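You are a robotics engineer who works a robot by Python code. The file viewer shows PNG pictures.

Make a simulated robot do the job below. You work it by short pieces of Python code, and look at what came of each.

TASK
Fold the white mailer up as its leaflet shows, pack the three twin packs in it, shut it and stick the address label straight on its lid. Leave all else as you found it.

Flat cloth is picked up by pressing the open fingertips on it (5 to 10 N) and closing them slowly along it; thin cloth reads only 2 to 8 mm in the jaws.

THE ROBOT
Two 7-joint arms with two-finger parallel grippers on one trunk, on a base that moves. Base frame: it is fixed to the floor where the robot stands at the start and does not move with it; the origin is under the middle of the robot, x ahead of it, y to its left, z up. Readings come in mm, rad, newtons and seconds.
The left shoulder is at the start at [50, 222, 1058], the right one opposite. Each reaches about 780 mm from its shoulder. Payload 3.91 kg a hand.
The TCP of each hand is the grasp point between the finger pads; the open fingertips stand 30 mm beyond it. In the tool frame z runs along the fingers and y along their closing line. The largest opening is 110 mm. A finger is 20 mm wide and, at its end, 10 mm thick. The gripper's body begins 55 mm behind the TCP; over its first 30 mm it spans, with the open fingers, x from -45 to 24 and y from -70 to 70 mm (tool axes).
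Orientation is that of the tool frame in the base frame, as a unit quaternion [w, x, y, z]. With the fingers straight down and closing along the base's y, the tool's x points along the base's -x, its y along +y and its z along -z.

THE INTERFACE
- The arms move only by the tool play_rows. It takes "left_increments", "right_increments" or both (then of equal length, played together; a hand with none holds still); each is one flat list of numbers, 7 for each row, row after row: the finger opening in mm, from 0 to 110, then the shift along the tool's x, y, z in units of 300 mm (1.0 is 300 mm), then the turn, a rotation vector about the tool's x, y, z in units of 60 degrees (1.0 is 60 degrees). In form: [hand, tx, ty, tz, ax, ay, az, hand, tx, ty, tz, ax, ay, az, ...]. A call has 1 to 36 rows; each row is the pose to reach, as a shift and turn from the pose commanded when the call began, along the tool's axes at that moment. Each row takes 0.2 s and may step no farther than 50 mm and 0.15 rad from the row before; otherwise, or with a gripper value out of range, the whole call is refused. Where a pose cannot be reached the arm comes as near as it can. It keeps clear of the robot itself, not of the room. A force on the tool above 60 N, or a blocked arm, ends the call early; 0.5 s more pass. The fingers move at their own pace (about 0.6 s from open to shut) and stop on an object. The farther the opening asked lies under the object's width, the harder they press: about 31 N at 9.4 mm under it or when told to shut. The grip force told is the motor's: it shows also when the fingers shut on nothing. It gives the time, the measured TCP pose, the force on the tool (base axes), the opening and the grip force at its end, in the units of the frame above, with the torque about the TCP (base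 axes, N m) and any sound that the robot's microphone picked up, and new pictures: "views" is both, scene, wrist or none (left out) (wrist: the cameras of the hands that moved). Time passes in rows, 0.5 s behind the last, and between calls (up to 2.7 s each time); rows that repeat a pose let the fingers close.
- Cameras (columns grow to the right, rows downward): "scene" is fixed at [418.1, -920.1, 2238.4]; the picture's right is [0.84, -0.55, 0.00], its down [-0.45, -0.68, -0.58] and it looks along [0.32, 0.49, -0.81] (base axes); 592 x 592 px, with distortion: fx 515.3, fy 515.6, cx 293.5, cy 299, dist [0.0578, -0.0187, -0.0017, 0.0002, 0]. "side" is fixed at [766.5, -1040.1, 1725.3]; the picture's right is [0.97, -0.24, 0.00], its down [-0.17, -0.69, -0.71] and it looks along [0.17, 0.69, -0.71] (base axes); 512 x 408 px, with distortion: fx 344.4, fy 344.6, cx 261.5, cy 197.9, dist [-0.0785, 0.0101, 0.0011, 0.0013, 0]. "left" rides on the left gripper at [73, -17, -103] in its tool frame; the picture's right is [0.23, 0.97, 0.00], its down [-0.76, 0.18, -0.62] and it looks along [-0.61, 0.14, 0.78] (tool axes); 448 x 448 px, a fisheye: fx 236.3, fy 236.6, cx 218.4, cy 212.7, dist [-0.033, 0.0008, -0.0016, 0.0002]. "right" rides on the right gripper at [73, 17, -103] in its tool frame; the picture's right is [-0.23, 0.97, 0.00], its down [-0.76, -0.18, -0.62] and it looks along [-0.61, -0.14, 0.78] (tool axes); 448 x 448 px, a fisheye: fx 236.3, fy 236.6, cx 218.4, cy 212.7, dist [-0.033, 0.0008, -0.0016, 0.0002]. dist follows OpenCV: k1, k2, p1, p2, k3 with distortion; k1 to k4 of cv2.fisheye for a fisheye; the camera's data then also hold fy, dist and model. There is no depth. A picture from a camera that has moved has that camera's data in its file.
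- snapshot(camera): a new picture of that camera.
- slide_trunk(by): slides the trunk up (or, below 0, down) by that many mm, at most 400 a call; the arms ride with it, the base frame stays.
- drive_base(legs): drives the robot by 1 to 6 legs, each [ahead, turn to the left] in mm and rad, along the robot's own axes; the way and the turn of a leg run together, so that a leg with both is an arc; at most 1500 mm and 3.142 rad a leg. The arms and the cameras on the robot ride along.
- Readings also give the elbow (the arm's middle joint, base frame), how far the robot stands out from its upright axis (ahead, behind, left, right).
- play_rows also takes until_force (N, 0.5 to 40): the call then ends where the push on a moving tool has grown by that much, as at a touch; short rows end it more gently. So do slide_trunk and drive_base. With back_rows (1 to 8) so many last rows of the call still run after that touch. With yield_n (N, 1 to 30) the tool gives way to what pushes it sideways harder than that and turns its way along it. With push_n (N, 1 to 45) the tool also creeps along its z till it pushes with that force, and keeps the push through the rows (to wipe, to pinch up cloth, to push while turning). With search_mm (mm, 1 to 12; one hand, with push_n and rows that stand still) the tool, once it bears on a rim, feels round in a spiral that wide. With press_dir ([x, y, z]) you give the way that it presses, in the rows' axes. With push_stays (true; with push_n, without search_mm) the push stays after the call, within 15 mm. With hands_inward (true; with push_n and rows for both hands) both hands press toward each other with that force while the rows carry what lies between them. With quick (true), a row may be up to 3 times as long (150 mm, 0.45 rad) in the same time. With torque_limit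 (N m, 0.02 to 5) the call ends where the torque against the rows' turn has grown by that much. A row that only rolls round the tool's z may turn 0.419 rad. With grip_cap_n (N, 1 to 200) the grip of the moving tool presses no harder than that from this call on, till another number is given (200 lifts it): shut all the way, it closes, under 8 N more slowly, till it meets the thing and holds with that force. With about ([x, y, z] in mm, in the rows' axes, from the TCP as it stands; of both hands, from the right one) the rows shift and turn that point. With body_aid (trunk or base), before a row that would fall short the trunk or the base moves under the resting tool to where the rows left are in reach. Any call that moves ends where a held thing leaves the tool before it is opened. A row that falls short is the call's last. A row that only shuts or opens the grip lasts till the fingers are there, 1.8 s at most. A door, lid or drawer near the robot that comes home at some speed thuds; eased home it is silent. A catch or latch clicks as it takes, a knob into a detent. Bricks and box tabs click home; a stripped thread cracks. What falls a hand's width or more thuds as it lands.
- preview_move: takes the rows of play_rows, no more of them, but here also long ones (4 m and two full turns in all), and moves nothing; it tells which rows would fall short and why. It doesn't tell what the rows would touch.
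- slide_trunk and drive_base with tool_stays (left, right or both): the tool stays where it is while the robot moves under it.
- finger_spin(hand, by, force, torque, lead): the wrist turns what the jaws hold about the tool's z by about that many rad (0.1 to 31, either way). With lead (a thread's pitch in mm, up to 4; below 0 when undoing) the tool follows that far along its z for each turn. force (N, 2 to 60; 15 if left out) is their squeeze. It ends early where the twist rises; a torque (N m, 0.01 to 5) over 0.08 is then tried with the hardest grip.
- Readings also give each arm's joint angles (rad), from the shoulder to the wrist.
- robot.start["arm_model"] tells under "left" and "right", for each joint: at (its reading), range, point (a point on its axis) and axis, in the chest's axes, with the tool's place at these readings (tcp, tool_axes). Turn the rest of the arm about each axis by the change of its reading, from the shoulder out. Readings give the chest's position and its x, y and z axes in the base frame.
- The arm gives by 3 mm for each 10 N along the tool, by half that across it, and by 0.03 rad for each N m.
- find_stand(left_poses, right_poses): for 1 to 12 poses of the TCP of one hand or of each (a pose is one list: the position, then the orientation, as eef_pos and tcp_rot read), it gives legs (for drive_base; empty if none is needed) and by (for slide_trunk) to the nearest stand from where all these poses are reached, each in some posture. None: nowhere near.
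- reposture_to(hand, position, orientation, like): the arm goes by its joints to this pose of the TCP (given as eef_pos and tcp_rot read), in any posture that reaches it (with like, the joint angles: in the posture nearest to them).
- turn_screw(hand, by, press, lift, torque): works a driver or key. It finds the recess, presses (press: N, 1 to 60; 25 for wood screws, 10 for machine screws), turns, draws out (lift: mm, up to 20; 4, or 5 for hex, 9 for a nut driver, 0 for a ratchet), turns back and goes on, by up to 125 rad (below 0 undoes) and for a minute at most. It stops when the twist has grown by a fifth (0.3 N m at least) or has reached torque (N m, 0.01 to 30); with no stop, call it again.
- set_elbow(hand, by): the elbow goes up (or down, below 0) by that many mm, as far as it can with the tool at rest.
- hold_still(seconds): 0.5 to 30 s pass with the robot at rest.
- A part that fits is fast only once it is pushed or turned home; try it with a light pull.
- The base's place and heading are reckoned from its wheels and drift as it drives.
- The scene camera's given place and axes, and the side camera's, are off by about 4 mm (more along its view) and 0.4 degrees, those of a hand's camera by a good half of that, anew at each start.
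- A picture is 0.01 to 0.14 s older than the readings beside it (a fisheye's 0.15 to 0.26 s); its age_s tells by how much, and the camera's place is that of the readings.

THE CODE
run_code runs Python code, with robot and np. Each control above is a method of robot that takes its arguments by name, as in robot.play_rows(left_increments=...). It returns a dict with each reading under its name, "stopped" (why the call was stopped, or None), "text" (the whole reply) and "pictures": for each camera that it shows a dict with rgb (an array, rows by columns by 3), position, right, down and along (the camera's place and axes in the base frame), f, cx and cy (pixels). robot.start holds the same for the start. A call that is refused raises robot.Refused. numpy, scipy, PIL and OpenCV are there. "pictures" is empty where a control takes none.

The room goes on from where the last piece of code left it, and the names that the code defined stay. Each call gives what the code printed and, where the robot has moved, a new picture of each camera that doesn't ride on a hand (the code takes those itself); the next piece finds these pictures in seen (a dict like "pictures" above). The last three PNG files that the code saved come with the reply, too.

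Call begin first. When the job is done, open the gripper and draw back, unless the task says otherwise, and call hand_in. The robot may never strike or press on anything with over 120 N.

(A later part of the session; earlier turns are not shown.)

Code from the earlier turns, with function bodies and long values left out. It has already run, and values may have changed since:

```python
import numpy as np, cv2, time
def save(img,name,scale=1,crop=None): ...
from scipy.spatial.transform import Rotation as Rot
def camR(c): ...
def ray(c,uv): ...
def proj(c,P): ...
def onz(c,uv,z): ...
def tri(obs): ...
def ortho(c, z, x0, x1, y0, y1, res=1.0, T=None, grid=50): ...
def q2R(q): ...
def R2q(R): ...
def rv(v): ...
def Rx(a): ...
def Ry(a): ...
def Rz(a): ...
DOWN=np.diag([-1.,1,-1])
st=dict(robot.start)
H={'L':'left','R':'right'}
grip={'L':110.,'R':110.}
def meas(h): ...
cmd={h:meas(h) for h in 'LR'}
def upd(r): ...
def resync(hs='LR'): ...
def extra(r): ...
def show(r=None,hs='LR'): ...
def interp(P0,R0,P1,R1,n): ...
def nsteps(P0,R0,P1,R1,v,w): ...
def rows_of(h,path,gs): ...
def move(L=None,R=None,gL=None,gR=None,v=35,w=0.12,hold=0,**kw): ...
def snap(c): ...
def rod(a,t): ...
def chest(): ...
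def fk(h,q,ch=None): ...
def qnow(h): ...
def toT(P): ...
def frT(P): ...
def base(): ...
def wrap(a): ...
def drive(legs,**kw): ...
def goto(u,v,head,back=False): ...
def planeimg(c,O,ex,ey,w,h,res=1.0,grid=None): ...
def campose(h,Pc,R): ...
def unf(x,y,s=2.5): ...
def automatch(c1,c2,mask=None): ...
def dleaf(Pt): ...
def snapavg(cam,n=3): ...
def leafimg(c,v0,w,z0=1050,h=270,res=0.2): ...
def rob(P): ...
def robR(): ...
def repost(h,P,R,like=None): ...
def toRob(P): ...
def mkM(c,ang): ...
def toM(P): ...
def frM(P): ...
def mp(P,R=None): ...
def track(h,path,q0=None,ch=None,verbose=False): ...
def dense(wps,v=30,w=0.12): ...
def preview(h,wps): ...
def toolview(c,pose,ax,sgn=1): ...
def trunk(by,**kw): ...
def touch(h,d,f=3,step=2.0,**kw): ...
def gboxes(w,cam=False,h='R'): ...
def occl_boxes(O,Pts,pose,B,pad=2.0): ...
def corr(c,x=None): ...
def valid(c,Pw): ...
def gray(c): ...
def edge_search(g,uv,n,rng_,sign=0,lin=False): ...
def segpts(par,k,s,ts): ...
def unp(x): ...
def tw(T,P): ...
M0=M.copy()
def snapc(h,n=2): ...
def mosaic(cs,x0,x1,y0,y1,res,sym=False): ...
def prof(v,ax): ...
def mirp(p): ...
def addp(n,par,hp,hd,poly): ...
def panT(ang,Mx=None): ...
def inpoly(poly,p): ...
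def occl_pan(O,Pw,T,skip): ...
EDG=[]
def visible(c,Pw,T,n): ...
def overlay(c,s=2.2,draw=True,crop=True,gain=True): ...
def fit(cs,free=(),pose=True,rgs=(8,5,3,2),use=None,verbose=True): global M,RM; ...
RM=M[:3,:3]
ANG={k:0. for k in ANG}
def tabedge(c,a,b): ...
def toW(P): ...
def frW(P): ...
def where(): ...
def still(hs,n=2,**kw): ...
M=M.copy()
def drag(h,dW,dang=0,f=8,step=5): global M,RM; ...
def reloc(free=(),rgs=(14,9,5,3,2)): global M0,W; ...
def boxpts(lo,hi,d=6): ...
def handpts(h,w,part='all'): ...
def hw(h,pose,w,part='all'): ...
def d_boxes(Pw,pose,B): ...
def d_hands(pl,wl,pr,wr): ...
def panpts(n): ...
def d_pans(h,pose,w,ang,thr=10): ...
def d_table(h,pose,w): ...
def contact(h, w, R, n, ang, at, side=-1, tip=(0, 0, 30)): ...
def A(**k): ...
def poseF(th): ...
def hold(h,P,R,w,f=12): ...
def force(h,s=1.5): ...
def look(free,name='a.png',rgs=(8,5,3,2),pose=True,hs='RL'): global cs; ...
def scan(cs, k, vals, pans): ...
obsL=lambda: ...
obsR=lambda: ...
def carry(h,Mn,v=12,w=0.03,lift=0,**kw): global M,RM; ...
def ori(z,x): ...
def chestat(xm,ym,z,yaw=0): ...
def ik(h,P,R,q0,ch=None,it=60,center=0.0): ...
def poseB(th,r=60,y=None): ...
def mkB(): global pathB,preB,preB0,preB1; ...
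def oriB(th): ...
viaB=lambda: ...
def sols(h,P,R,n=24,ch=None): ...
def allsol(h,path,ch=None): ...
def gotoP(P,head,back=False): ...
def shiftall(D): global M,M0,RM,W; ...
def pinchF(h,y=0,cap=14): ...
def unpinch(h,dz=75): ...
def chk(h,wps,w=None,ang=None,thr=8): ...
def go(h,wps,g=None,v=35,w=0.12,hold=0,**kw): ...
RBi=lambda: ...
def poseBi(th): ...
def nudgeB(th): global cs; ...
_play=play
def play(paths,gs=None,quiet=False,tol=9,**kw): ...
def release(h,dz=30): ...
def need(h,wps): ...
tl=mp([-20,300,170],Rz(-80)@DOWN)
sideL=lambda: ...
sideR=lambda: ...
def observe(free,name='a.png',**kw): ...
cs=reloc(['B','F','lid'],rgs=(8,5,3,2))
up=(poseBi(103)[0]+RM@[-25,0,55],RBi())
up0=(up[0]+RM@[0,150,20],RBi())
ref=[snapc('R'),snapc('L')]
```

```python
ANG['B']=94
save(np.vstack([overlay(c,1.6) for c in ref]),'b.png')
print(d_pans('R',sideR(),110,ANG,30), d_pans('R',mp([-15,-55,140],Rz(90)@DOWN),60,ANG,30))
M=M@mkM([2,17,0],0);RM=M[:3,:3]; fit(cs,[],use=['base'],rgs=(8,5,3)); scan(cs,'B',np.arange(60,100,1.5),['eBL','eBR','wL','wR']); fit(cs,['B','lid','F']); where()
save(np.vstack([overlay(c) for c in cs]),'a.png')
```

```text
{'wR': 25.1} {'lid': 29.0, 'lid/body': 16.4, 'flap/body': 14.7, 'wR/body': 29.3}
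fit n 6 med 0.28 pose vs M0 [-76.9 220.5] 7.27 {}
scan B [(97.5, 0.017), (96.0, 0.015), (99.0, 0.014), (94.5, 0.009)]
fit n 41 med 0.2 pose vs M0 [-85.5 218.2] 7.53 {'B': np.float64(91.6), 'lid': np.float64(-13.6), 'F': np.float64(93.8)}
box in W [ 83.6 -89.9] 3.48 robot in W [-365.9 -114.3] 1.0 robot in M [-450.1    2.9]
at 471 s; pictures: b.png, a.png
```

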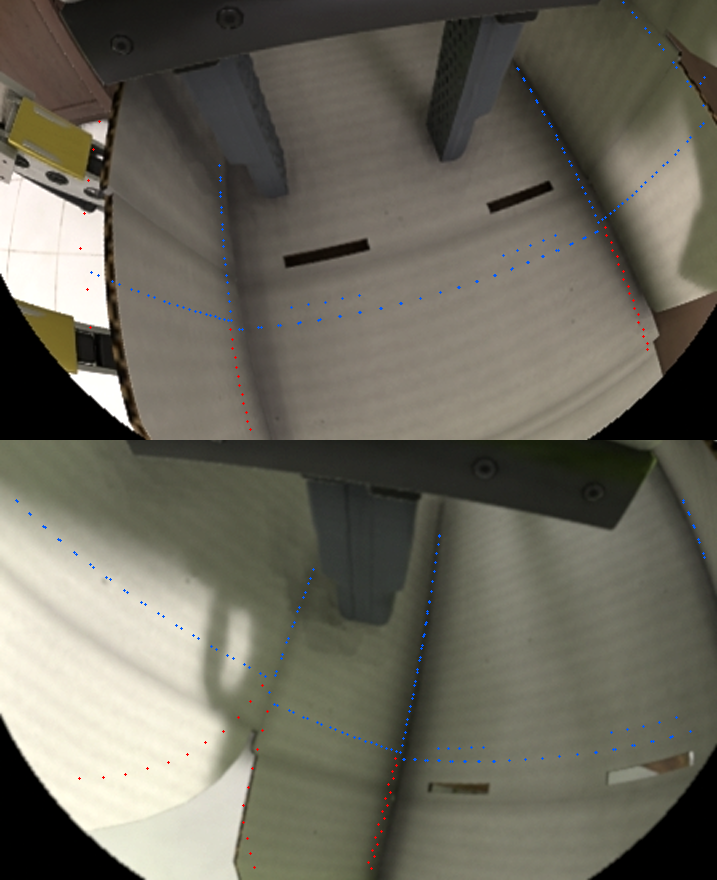

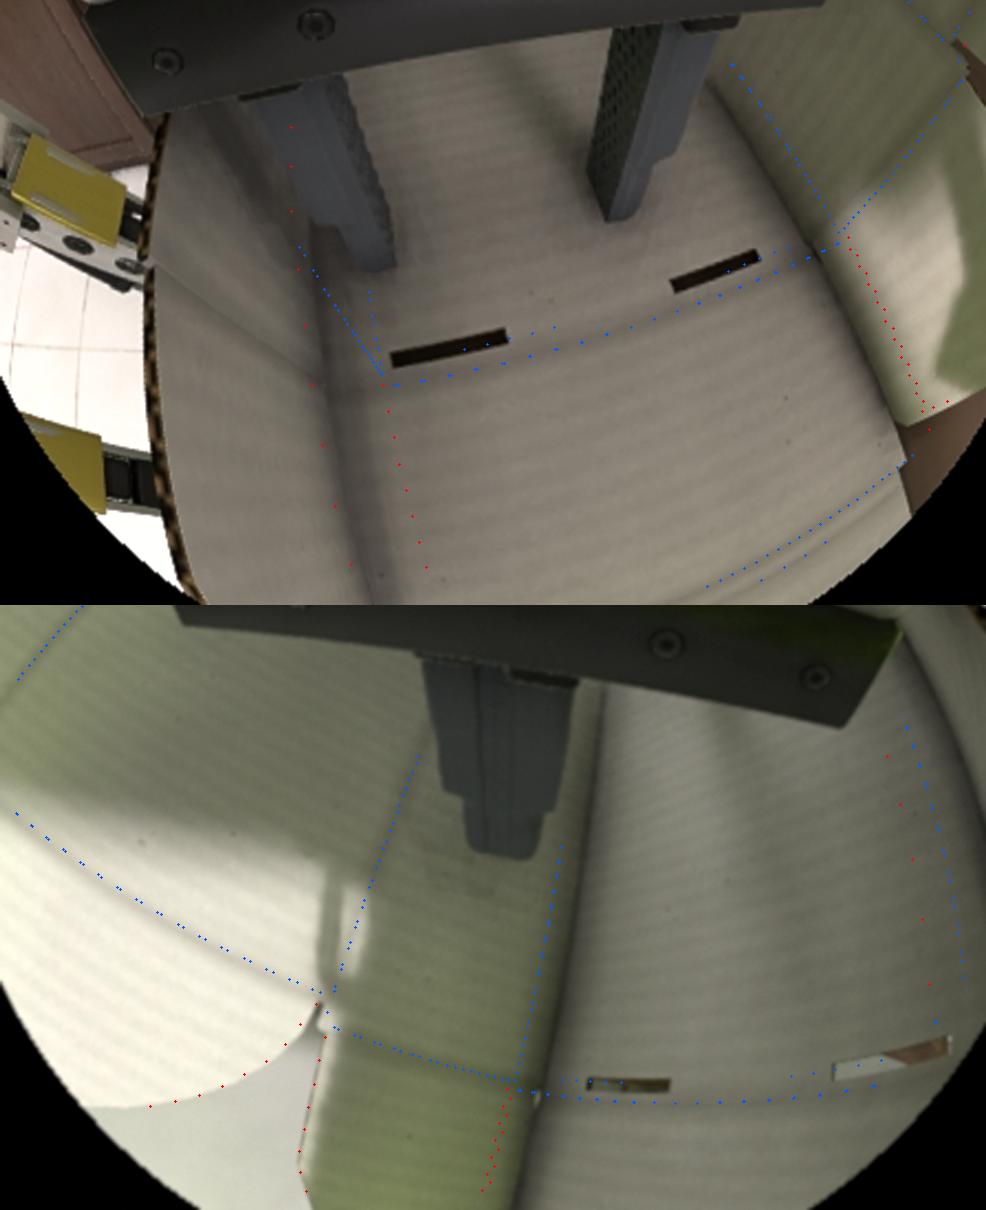

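```python
for sx in(1,-1):
    for sy in(1,-1):
        for xe in(23.7,54.2): EDG.append(('base',np.array([[sx*xe,sy*109.2,-0.5]]*2,float),np.array([0,1.,0]),None))
M=M0@mkM([-100.1,198.3,0],5.86)@mkM([2,18,0],1);RM=M[:3,:3];ANG.update(B=84,lid=0,F=88)
fit(cs,[],use=['base'],rgs=(8,5,3)); fit(cs,['B','lid','F'],rgs=(6,4,3,2)); where()
save(np.vstack([overlay(c) for c in cs]),'a.png')
def safe(h,wps,g=None,thr=5,ok=(),v=35,w=0.12,hold=0,hands=15,**kw):
    ws=[grip[h]] if g is None or g==grip[h] else [grip[h],g]
    for w_ in ws:
        pp=dense([cmd[h]]+wps,12,0.08); o={}; oh='L' if h=='R' else 'R'; dh=1e9
        d0=d_pans(h,cmd[h],w_,ANG,thr)
        for t in pp:
            for k,x in d_pans(h,t,w_,ANG,thr).items():
                if k not in ok and x<d0.get(k,99)-0.5: o[k]=min(o.get(k,99),x)
            dh=min(dh,d_hands(t,w_,cmd[oh],grip[oh]) if h=='L' else d_hands(cmd[oh],grip[oh],t,w_))
        if o or dh<hands: raise RuntimeError('clearance %s w=%s %s hands %.0f'%(h,w_,o,dh))
    need(h,wps); kw.setdefault('quiet',True)
    return go(h,wps,g=g,v=v,w=w,hold=hold,**kw)
```

```text
fit n 34 med 0.71 pose vs M0 [-100.6  216.3] 7.29 {}
fit n 90 med 0.24 pose vs M0 [-101.   216.3] 7.46 {'B': np.float64(67.9), 'lid': np.float64(15.2), 'F': np.float64(86.6)}
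box in W [ 68.  -90.7] 3.41 robot in W [-365.9 -114.3] 1.0 robot in M [-434.5    2.3]
at 471 s; pictures: a.png
```

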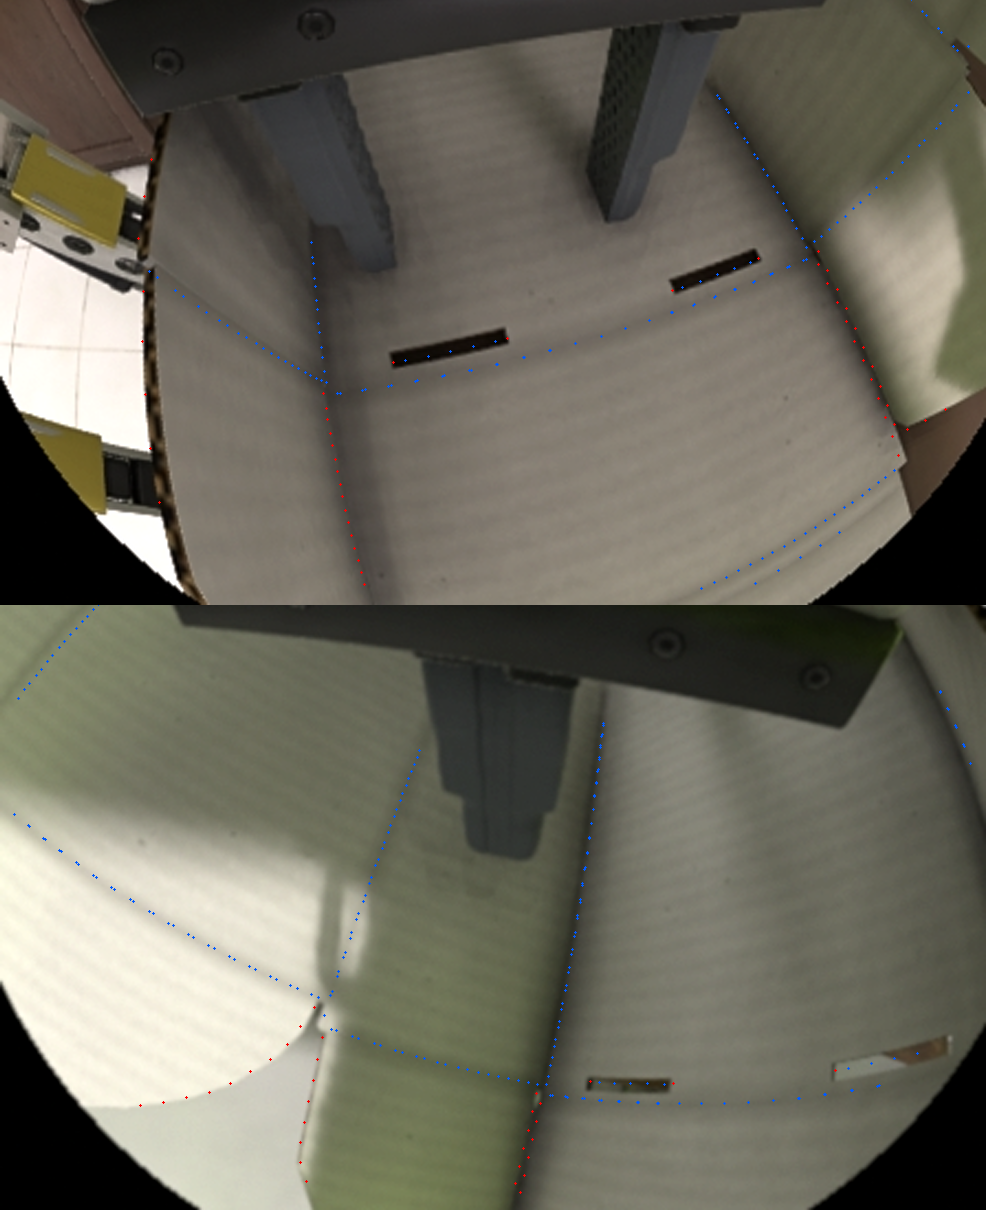

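```python
ANG.update(B=80,lid=0)
safe('L',[(cmd['L'][0]+RM@[-25,0,60],cmd['L'][1]),(cmd['L'][0]+RM@[-25,160,80],cmd['L'][1]),sideL()])
release('R',25)
safe('R',[mp([-15,-72,150],Rz(90)@DOWN),sideR()])
observe(['B','lid','F'],rgs=(12,8,5,3,2))
```

```text
fit n 307 med 0.31 pose vs M0 [-102.9  216.6] 7.61 {'B': np.float64(78.3), 'lid': np.float64(5.7), 'F': np.float64(87.4)}
box in W [ 66.1 -90.2] 3.56 robot in W [-365.9 -114.3] 1.0 robot in M [-432.6    2.8]
at 480 s; pictures: scene, side, a.png
```

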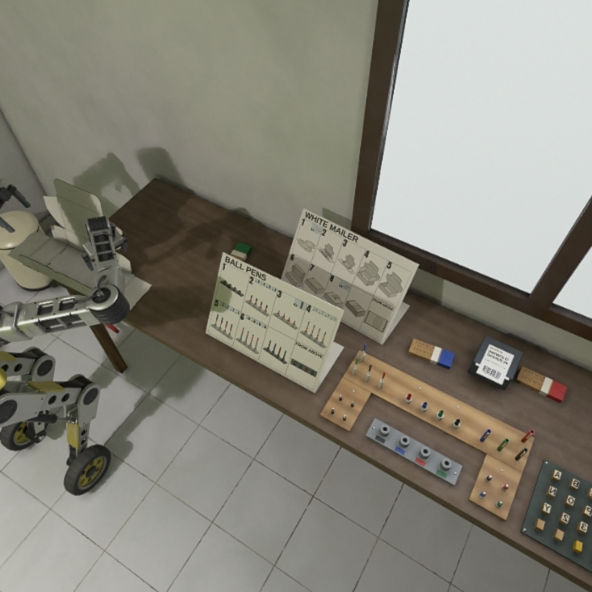

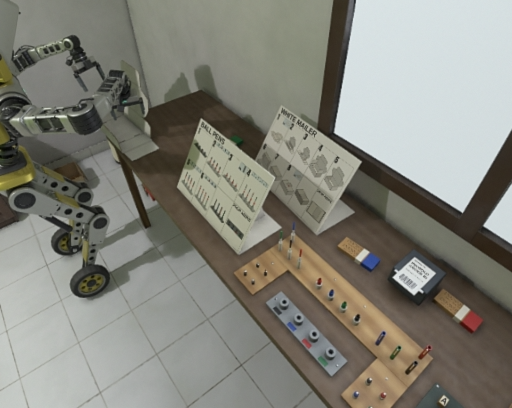

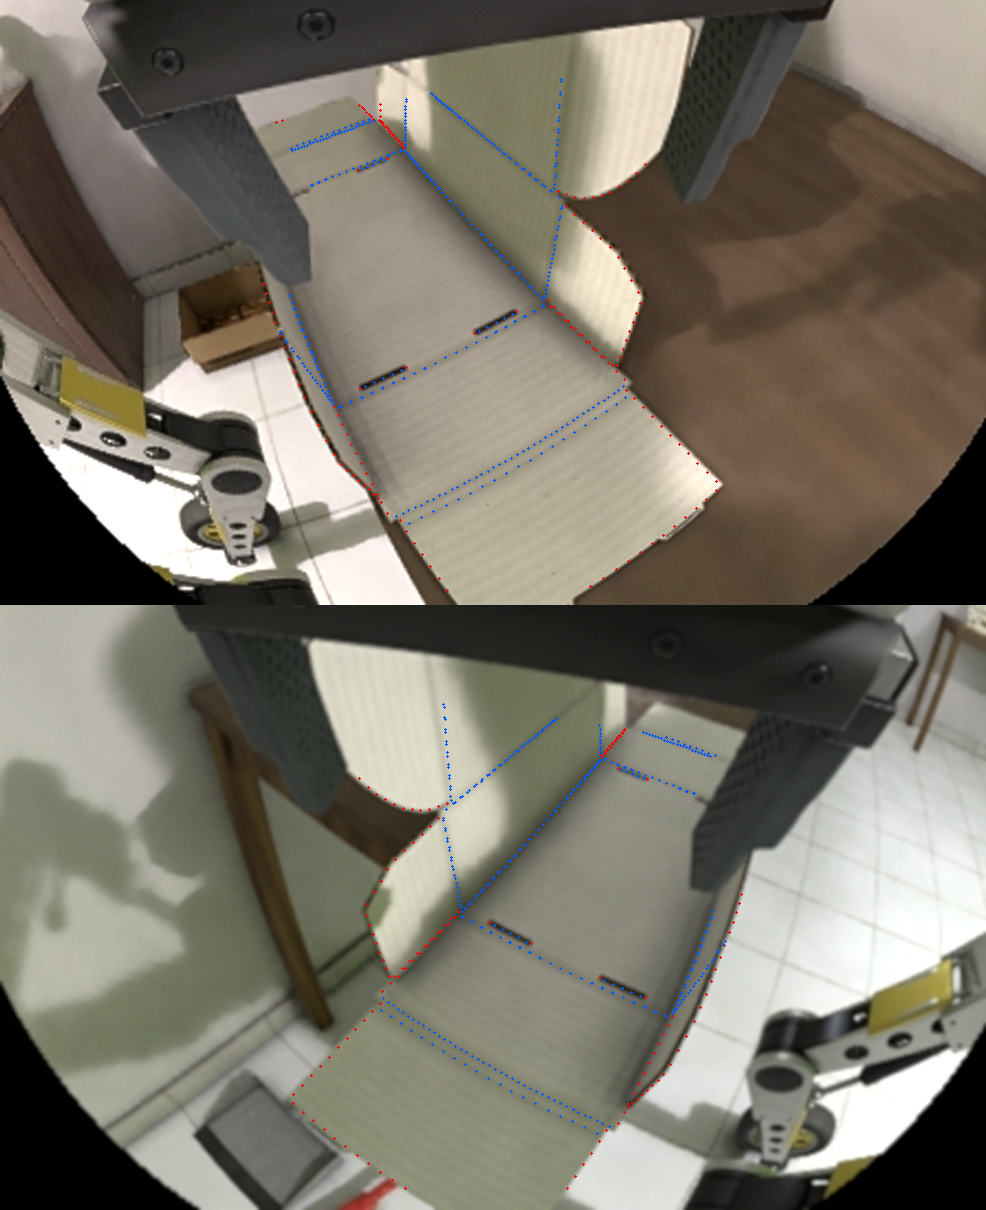

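```python
SM=np.diag([1.,-1,1])
def mirR(R,s): return R if s>0 else SM@R@SM
def tilt(phi,t,s=1,roll=0): return RM@mirR(Rz(phi)@Ry(-t)@DOWN@Rz(roll),s)   # finger azimuth phi, tilt t from vertical; camera underneath
SH={1:'L',-1:'R'}
def poseW(th,s=1): return contact(SH[s],0,tilt(-102,62,s),'w'+SH[s],A(B=th),(215,120*s))
def poseEF(a,s=1): return contact(SH[s],0,tilt(np.interp(a,[0,90,125],[-65,-88,-95]),45,s),'eF'+SH[s],A(**{'eF'+SH[s]:a}),(-73.5-26,(112+52)*s))
def poseEB(a,s=1): return contact(SH[s],0,tilt(np.interp(a,[0,40,90,125],[-108,-95,-68,-58]),np.interp(a,[0,40,125],[58,55,48]),s),'eB'+SH[s],A(**{'eB'+SH[s]:a}),(73.5+26,(112+54)*s))
ANG.update(lid=2)
hp=mp([-10,-50,30],Rz(90)@DOWN)
for th in(70,80,97): t=poseW(th); print('W',th,toM(t[0]+t[1][:,2]*30),round(d_hands(t,0,hp,60)),d_pans('L',t,0,A(B=th),12),d_pans('R',hp,60,A(B=th),15))
for a in(-12,0,30,60,90,110,125):
    t=poseEF(a); print('F',a,toM(t[0]+t[1][:,2]*30),round(d_hands(t,0,hp,60)),d_pans('L',t,0,A(eFL=a,B=88),12))
for a in(-12,0,20,40,60,90,110,125):
    t=poseEB(a); print('B',a,toM(t[0]+t[1][:,2]*30),round(d_hands(t,0,hp,60)),d_pans('L',t,0,A(eBL=a,eFL=85),12))
print(preview('L',[poseW(70),poseW(97)]),preview('L',[poseEF(a) for a in(-12,0,30,60,90,125)]),preview('L',[poseEB(a) for a in(-12,0,30,60,90,125)]))
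```

```text
W 70 [135.5 120.  127.5] 164 {'wL': 0.2} {'base': -0.0, 'F/body': 13.0}
W 80 [108.9 120.  136.8] 151 {'wL': 0.4} {'base': -0.0, 'F/body': 13.0}
W 97 [ 65.1 120.  140.8] 133 {'wL': 0.3} {'base': -0.0, 'F/body': 13.0, 'lid/body': 7.6, 'flap/body': 8.6}
F -12 [-97.9 160.2  23.8] 182 {'eFL': 0.5}
F 0 [-88.1 164.   24.3] 181 {'eFL': 0.9}
F 30 [-60.3 163.7  25.5] 173 {'eFL': 1.0}
F 60 [-35.4 147.8  26.7] 155 {'eFL': 1.2}
F 90 [-22.8 120.5  27.3] 130 {'eFL': 1.2}
F 110 [-22.2 104.4  27.3] 116 {'eFL': 1.1}
F 125 [-25.3  92.   27.2] 105 {'eFL': 1.7}
B -12 [102.8 162.   19.4] 195 {'eBL': 0.1}
B 0 [ 92.2 166.   21.6] 193 {'eBL': 0.7}
B 20 [ 73.5 167.5  25.5] 186 {'eBL': 0.4}
B 40 [ 54.8 161.9  29.3] 174 {'eBL': 1.0}
B 60 [ 39.1 149.8  32.6] 157 {'eBL': 0.4}
B 90 [ 25.9 122.7  35.3] 127 {'eBL': 0.9}
B 110 [ 26.3 101.5  35.2] 107 {'eFL': 6.2, 'eBL': 0.4}
B 125 [31.4 87.  34.2] 95 {'eFL': 1.2, 'eFL/body': 7.0, 'eBL': 0.6}
every row is in reach every row is in reach every row is in reach
at 480 s; pictures: scene, side
```

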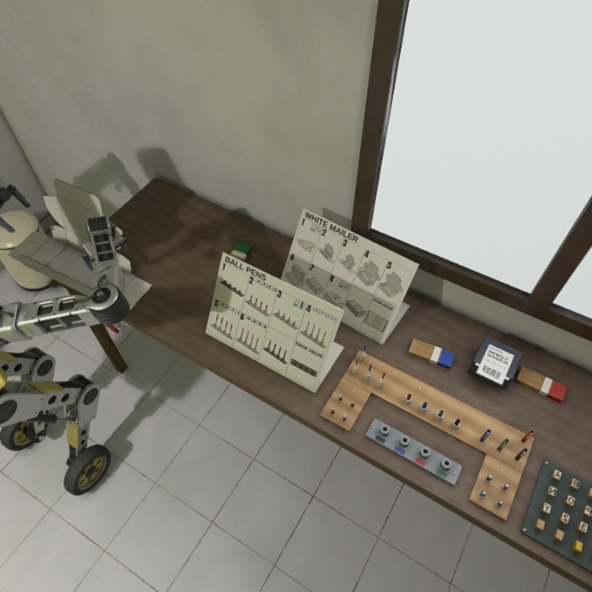

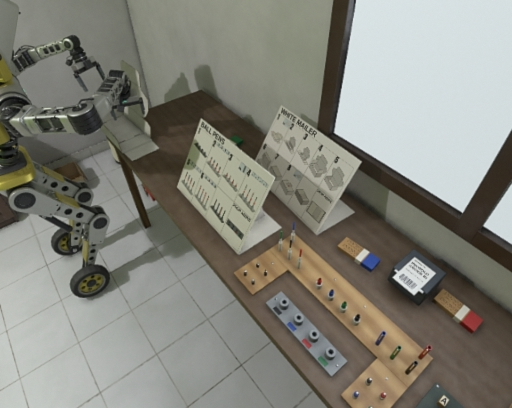

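```python
def hold(h,P,R,w,f=12,via=()):
    safe(h,list(via)+[mp([P[0],P[1],130],R)],g=w,thr=6,hold=1); e=cmd[h][0]-meas(h)[0]
    safe(h,[(frM([P[0],P[1],38])+e,RM@R)],v=20,thr=4)
    r=touch(h,[0,0,-12],f=3,step=1.0,quiet=True); z=toM(meas(h)[0])[2]
    r=still(h,4,push_n=f,push_stays=True,quiet=True); print('hold z',round(z,1),toM(meas(h)[0]),st[H[h]+'_contact_force'])
def off(t,d): return (t[0]+RM@np.array(d,float),t[1])
move(gR=60,gL=0,hold=2,quiet=True)
hold('R',[-18,-50],Rz(90)@DOWN,60,f=20,via=[mp([-25,-190,150],Rz(90)@DOWN)])
t=poseW(71)
safe('L',[off(t,[-10,110,20]),off(t,[0,75,0]),t],v=25,hold=1)
play({'L':[poseW(a) for a in np.r_[np.linspace(73,96,12),96]]})
play({'L':[poseW(a) for a in np.linspace(94,74,10)]},quiet=True)
go('L',[off(poseW(74),[0,80,0])],quiet=True); ANG['B']=87
safe('L',[sideL()],hold=2); resync('L')
look(['B','lid'],rgs=(8,5,3,2))
```

```text
hold z 30.3 [-17.8 -50.9  30. ] [-1.9, -5.2, 19.7]
L pos [494.4 694.9 937.3] err [-0.2  0.6 -0.1] rerr [ 0.1 -0.1  0.1] F [-0.5 -0.4  0.1] w 0.0 gf 24.1 q [1.02, 0.77, -0.92, 1.28, 2.18, -1.45, -1.38]
   stop: None | 
fit n 195 med 0.26 pose vs M0 [-102.3  217.5] 7.65 {'B': np.float64(94.2), 'lid': np.float64(-2.9)}
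at 504 s; pictures: scene, side, a.png
```

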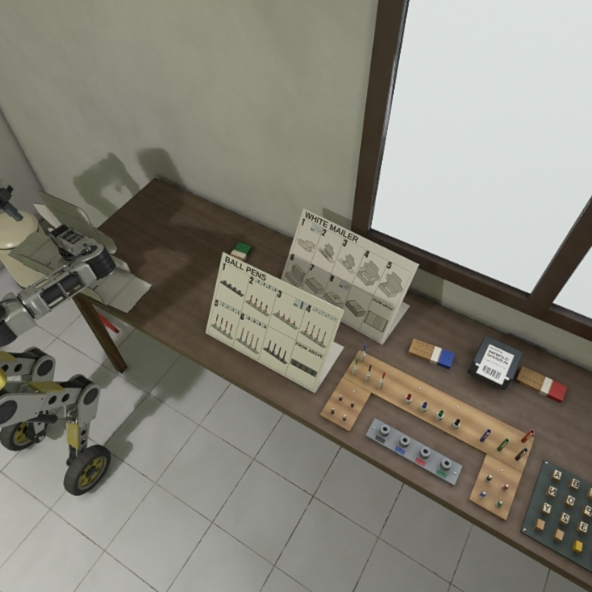

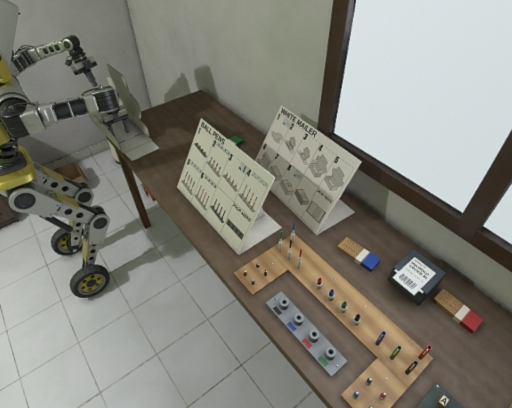

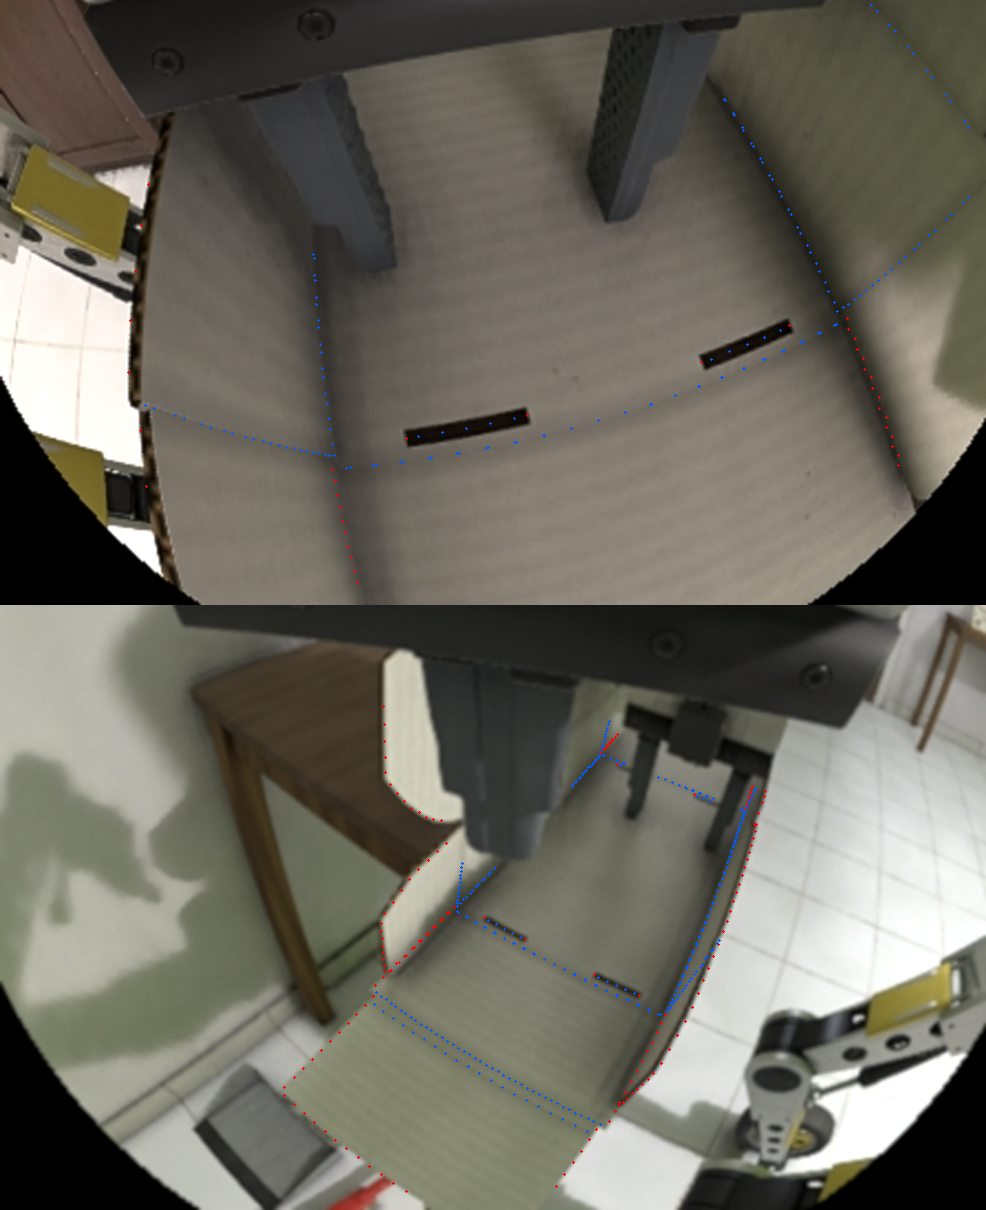

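```python
ANG.update(lid=0)
def poseWi(th,s=1): return contact(SH[s],0,tilt(-72,55,s),'w'+SH[s],A(B=th),(215,122*s),side=1)
t=poseWi(100); print(d_pans('L',t,0,ANG,15),d_pans('L',poseWi(84),0,A(B=84),15))
safe('L',[off(t,[-10,60,10]),t],v=25,hold=1)
play({'L':[poseWi(a) for a in np.r_[np.linspace(98,84,10),84]]},quiet=True)
go('L',[off(poseWi(92),[0,20,0]),off(poseWi(92),[0,110,0])],quiet=True,v=20); ANG['B']=85
t=poseEB(-14); safe('L',[off(t,[-15,90,60]),off(t,[10,45,25]),t],v=25,hold=1)
look(['B'],None,pose=False)
play({'L':[poseEB(a) for a in np.linspace(-10,60,16)]}); print(force('L',0.5)[0]); ANG['eBL']=58
look(['B','eBL'],'b.png',pose=False)
```

```text
{} {'lid': 14.6, 'wL': 0.7}
fit n 150 med 0.26 pose vs M0 [-102.3  217.5] 7.65 {'B': np.float64(85.2)}
L pos [446.4 702.2 829.8] err [-0.   0.4  1.3] rerr [ 0.1 -0.2 -0.2] F [0.3 0.6 0.4] w 0.0 gf 24.0 q [0.76, 1.02, -1.02, 1.6, 2.06, -0.97, -1.28]
   stop: None | 
[ 1.3  0.4 -0.4]
fit n 120 med 0.43 pose vs M0 [-102.3  217.5] 7.65 {'B': np.float64(89.8), 'eBL': np.float64(58.2)}
at 518 s; pictures: scene, side, b.png
```

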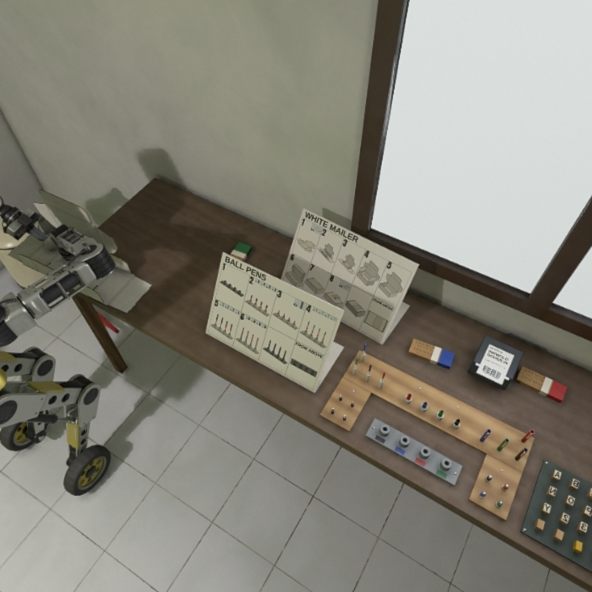

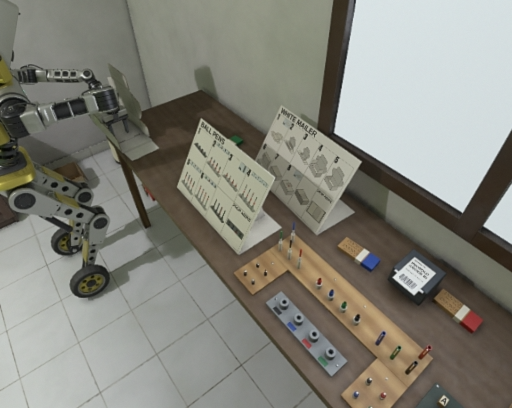

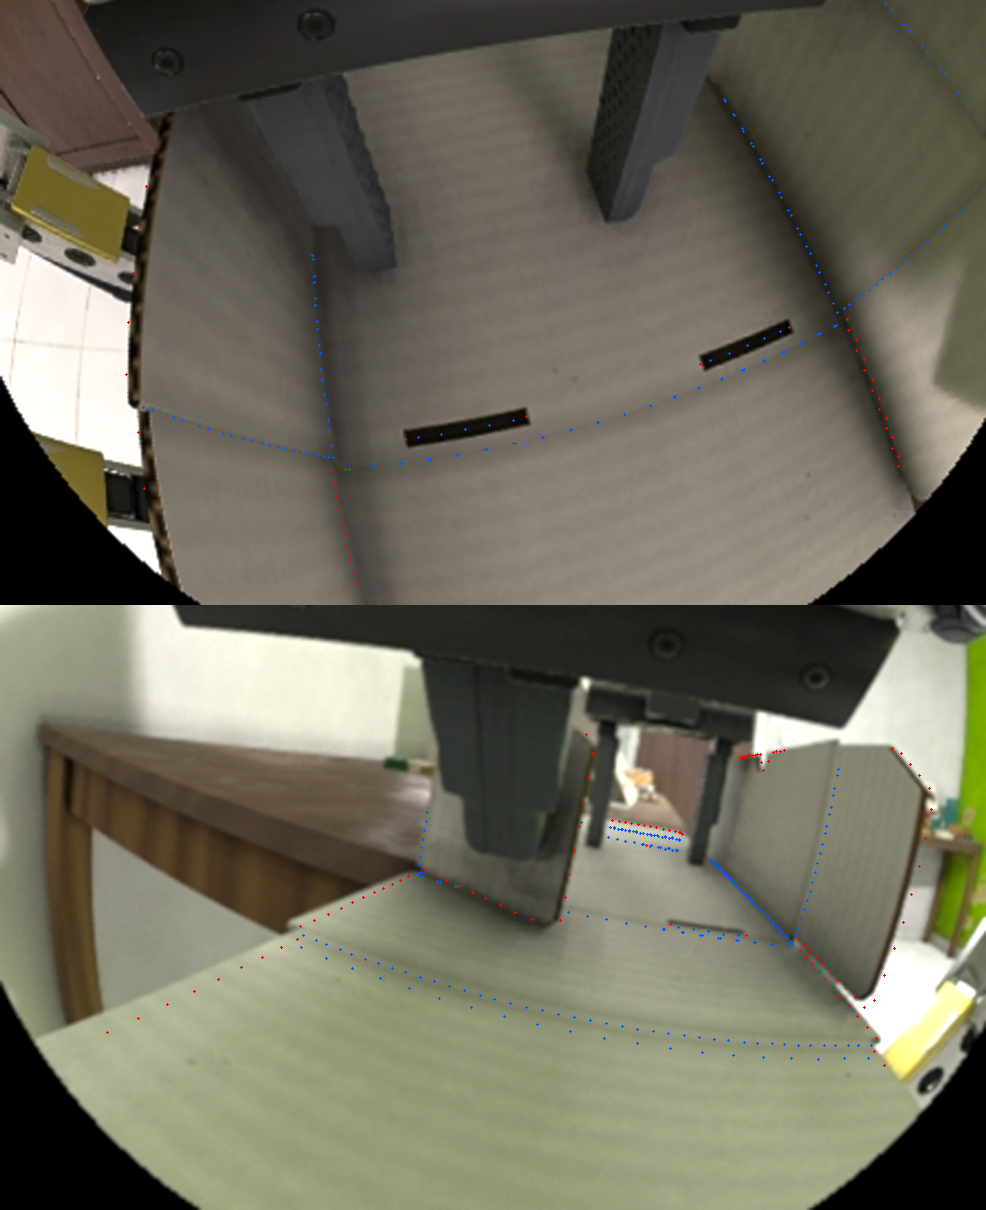

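```python
play({'L':[poseEB(a) for a in np.r_[np.linspace(63,124,18),124]]}); print(force('L',0.5)[0]); ANG['eBL']=122
look(['eBL','B'],'b.png',pose=False)
play({'L':[poseEB(a) for a in np.linspace(121,62,14)]},quiet=True); ANG['eBL']=85
t=poseEB(62); safe('L',[off(t,[-15,70,50]),sideL()],v=25,hold=2); resync('L')
cs=[snapc('R'),snapc('L')]; scan(cs[1:],'eBL',np.arange(60,115,2.),['eBL']); look(['eBL','B','F'])
```

```text
L pos [457.4 633.7 829.4] err [-0.6 -0.2  1.9] rerr [ 0.2 -0.5 -0.4] F [-0.5  0.2  0.9] w 0.0 gf 24.3 q [0.77, 1.02, -1.17, 2.02, 1.13, -0.62, -0.07]
   stop: None | 
[-0.6  1.   0.5]
fit n 126 med 0.48 pose vs M0 [-102.3  217.5] 7.65 {'eBL': np.float64(110.7), 'B': np.float64(89.5)}
scan eBL [(82.0, 0.034), (78.0, 0.033), (80.0, 0.032), (84.0, 0.029)]
fit n 191 med 0.25 pose vs M0 [-101.1  219.4] 7.17 {'eBL': np.float64(83.0), 'B': np.float64(89.1), 'F': np.float64(87.4)}
at 528 s; pictures: scene, side, b.png, a.png
```

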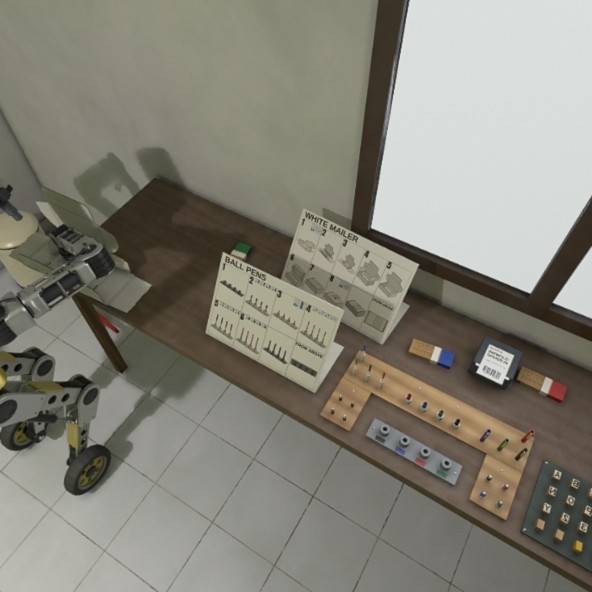

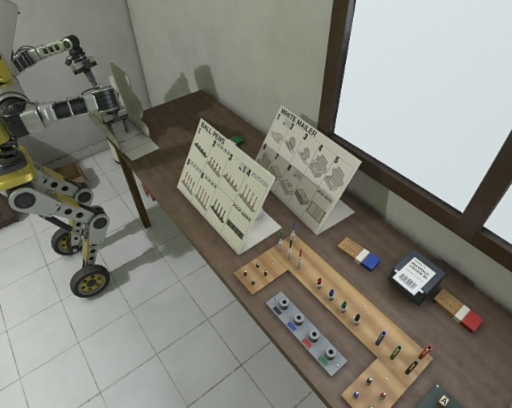

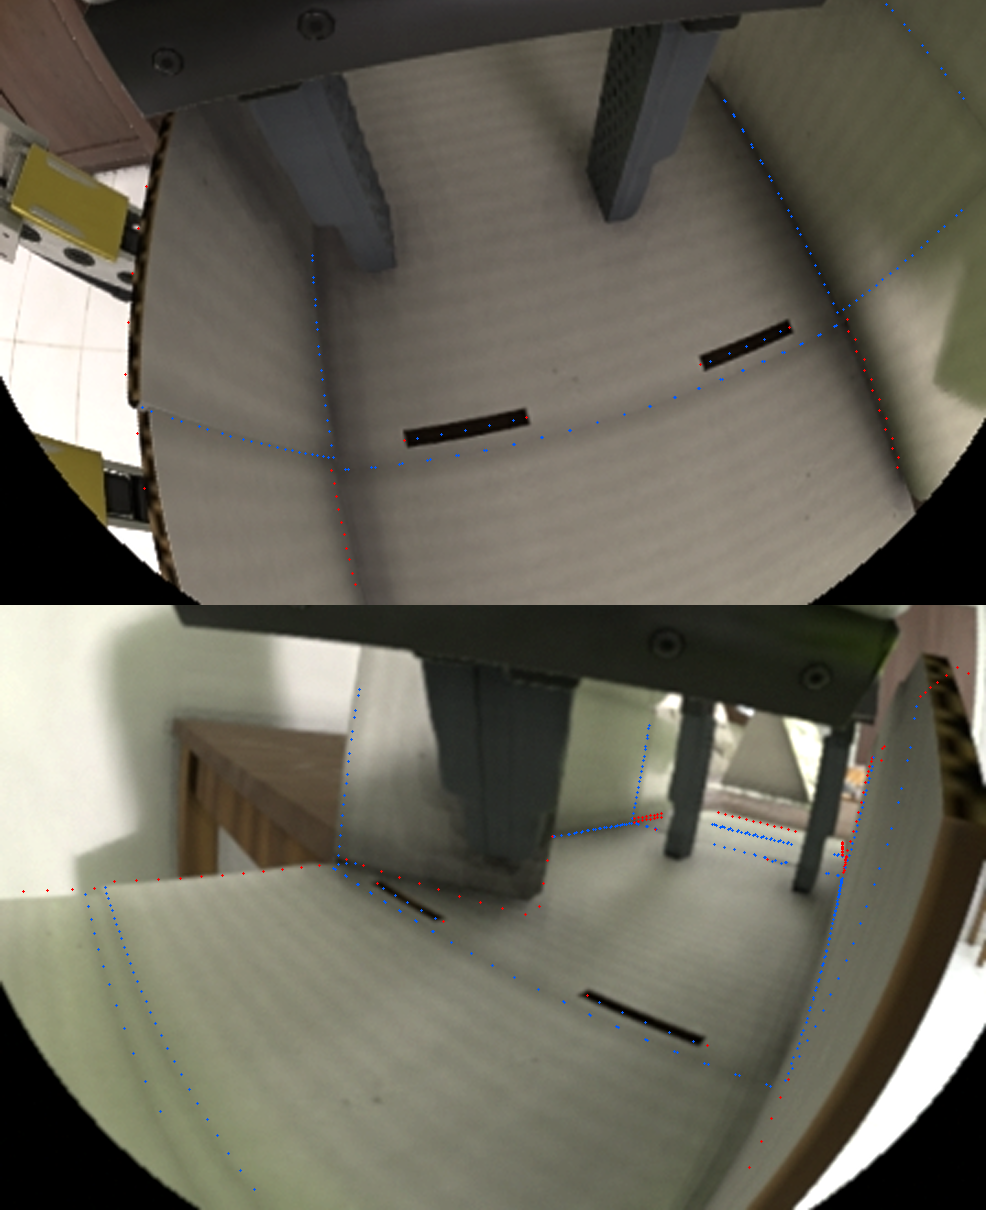

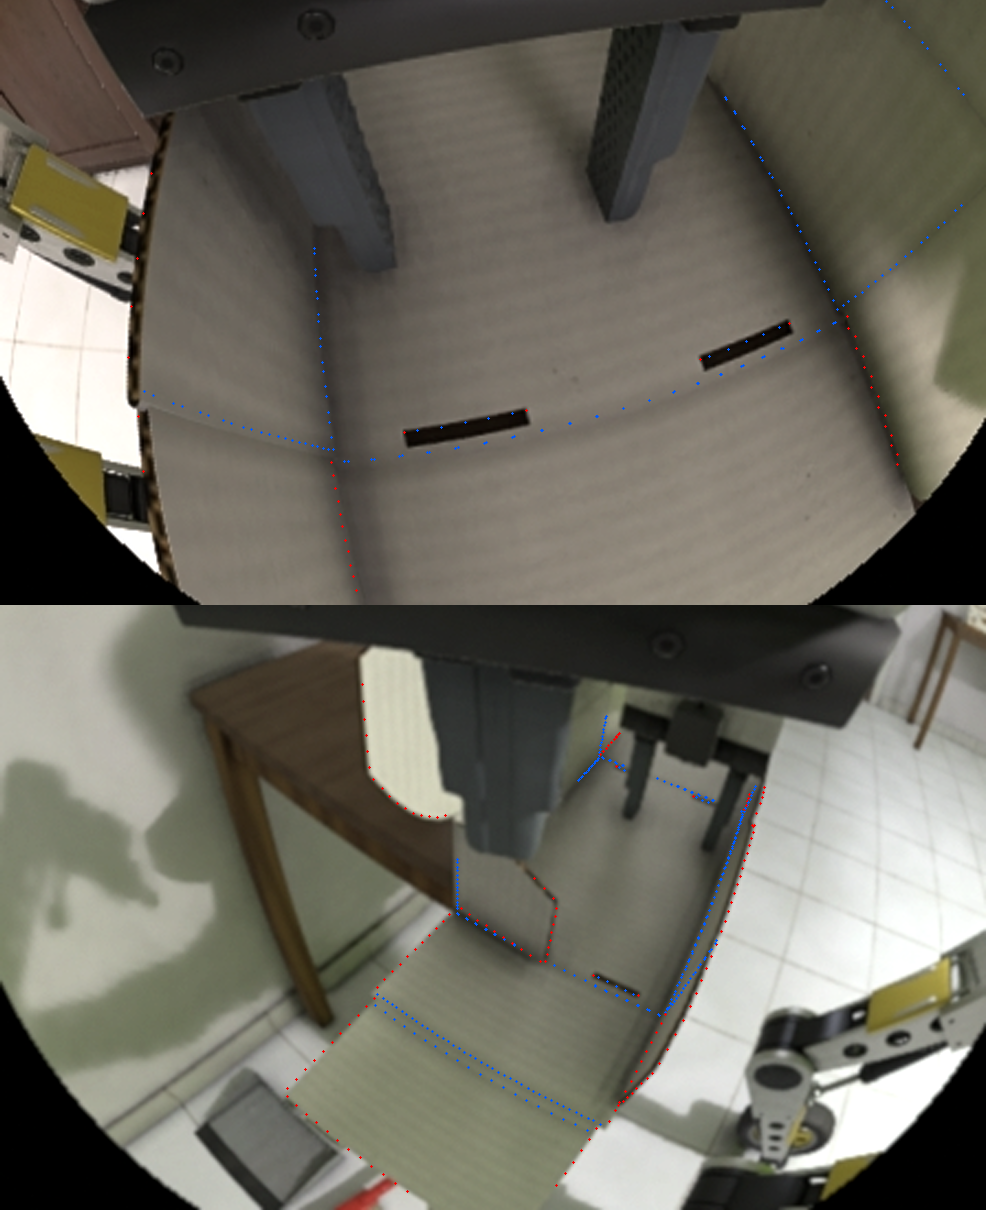

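```python
def foldEB(s,a0,amax):
    h=SH[s]; k='eB'+h; t=poseEB(a0,s)
    pre=[off(t,[-15,90*s,60]),off(t,[10,45*s,25])] if a0<20 else [off(t,[-15,70*s,50])]
    safe(h,pre+[t],g=0,v=25,hold=1)
    play({h:[poseEB(a,s) for a in np.r_[np.linspace(a0+4,amax,int((amax-a0)/4.5)),amax]]},quiet=True); print(k,force(h,0.5)[0])
    play({h:[poseEB(a,s) for a in np.linspace(amax-3,66,14)]},quiet=True); ANG[k]=87
    safe(h,[off(poseEB(66,s),[-15,70*s,50])],v=25)
def foldEF(s,a0,amax):
    h=SH[s]; k='eF'+h; t=poseEF(a0,s)
    safe(h,[off(t,[-15,60*s,110]),off(t,[-12,25*s,15]),t],g=0,v=25,hold=1)
    play({h:[poseEF(a,s) for a in np.r_[np.linspace(a0+4,amax,int((amax-a0)/4.5)),amax]]},quiet=True); print(k,force(h,0.5)[0])
    play({h:[poseEF(a,s) for a in np.linspace(amax-3,66,14)]},quiet=True); ANG[k]=87
    safe(h,[off(poseEF(66,s),[0,70*s,60])],v=25)
print(d_pans('L',poseEB(129),0,A(eBL=129),12))
foldEB(1,66,129)
foldEF(1,-14,129)
safe('L',[sideL()],g=110,hold=2); resync('L')
cs=[snapc('R'),snapc('L')]; scan(cs[1:],'eFL',np.arange(60,115,2.),['eFL']); look(['eBL','eFL','B','F'])
```

```text
{'eFL/body': 0.5, 'eBL': 0.2}
eBL [-0.1  0.2 -0.6]
eFL [0.3 2.1 1.2]
scan eFL [(90.0, 0.032), (86.0, 0.031), (92.0, 0.029), (84.0, 0.028)]
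fit n 169 med 0.21 pose vs M0 [-102.4  219.3] 7.4 {'eBL': np.float64(89.3), 'eFL': np.float64(85.0), 'B': np.float64(87.0), 'F': np.float64(85.4)}
at 555 s; pictures: scene, side, a.png
```

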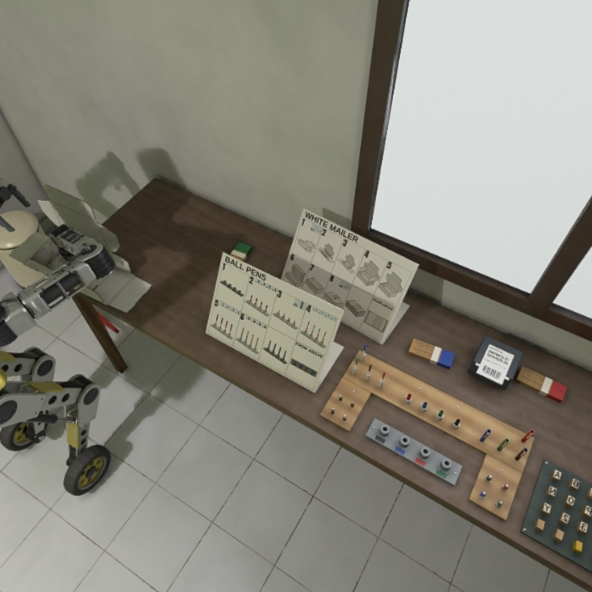

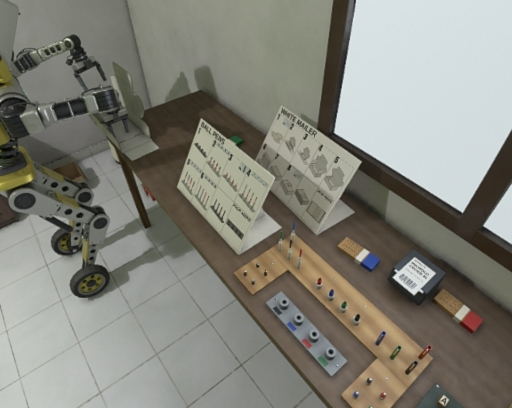

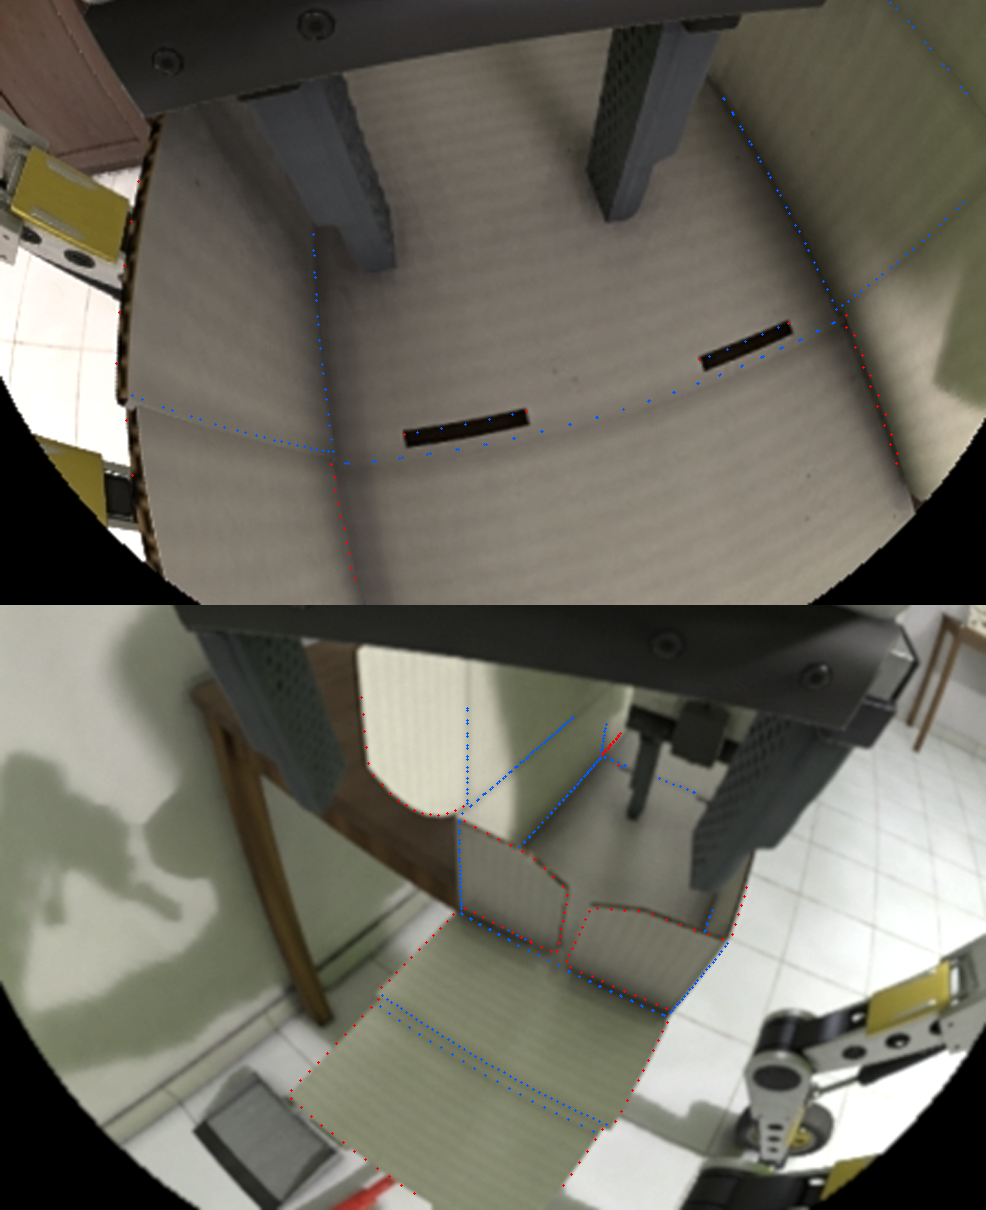

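```python
release('R',25)
safe('R',[mp([-18,-50,150],Rz(90)@DOWN),mp([-25,-190,160],Rz(90)@DOWN),sideR()],hold=1)
move(gL=60,gR=0,hold=2,quiet=True); resync()
hold('L',[-18,45],Rz(-90)@DOWN,60,f=20,via=[mp([-25,190,160],Rz(-90)@DOWN)])
look(['B','F'],None)
print([round(d_table('R',poseEB(a,-1),0)) for a in(-14,0,40,90)],[round(d_table('R',poseEF(a,-1),0)) for a in(-14,0,40,90)])
need('R',[poseEB(a,-1) for a in(-14,0,30,60,90,128)])
foldEB(-1,-14,128)
need('R',[poseEF(a,-1) for a in(-14,0,30,60,90,130)])
foldEF(-1,-14,131)
safe('R',[sideR()],g=110,hold=2); resync('R')
cs=[snapc('R'),snapc('L')]; look(['eBR','eFR','B','F'])
```

```text
hold z 29.6 [-17.8  45.7  29.4] [-3.8, 1.7, 20.0]
fit n 188 med 0.35 pose vs M0 [-103.4  217.1] 7.67 {'B': np.float64(87.0), 'F': np.float64(85.1)}
[6, 6, 17, 22] [26, 20, 22, 25]
Traceback (most recent call last):
  File "code72", line 9, in <module>
    foldEB(-1,-14,128)
    ~~~~~~^^^^^^^^^^^^
  File "code71", line 5, in foldEB
    safe(h,pre+[t],g=0,v=25,hold=1)
    ~~~~^^^^^^^^^^^^^^^^^^^^^^^^^^^
  File "code65", line 18, in safe
    need(h,wps); kw.setdefault('quiet',True)
    ~~~~^^^^^^^
  File "code61", line 16, in need
    if 'every row is in reach' not in t: raise RuntimeError(t)
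                                         ^^^^^^^^^^^^^^^^^^^^^
RuntimeError: right hand would fall short: row 2, 3 (row 2: the arm is stretched; short by 45.0 mm and 0.0 rad; the last pose is in reach with the trunk moved by -50.0 mm; with body_aid the robot looks for a place from which the rows are in reach)
at 571 s; pictures: scene, side
```

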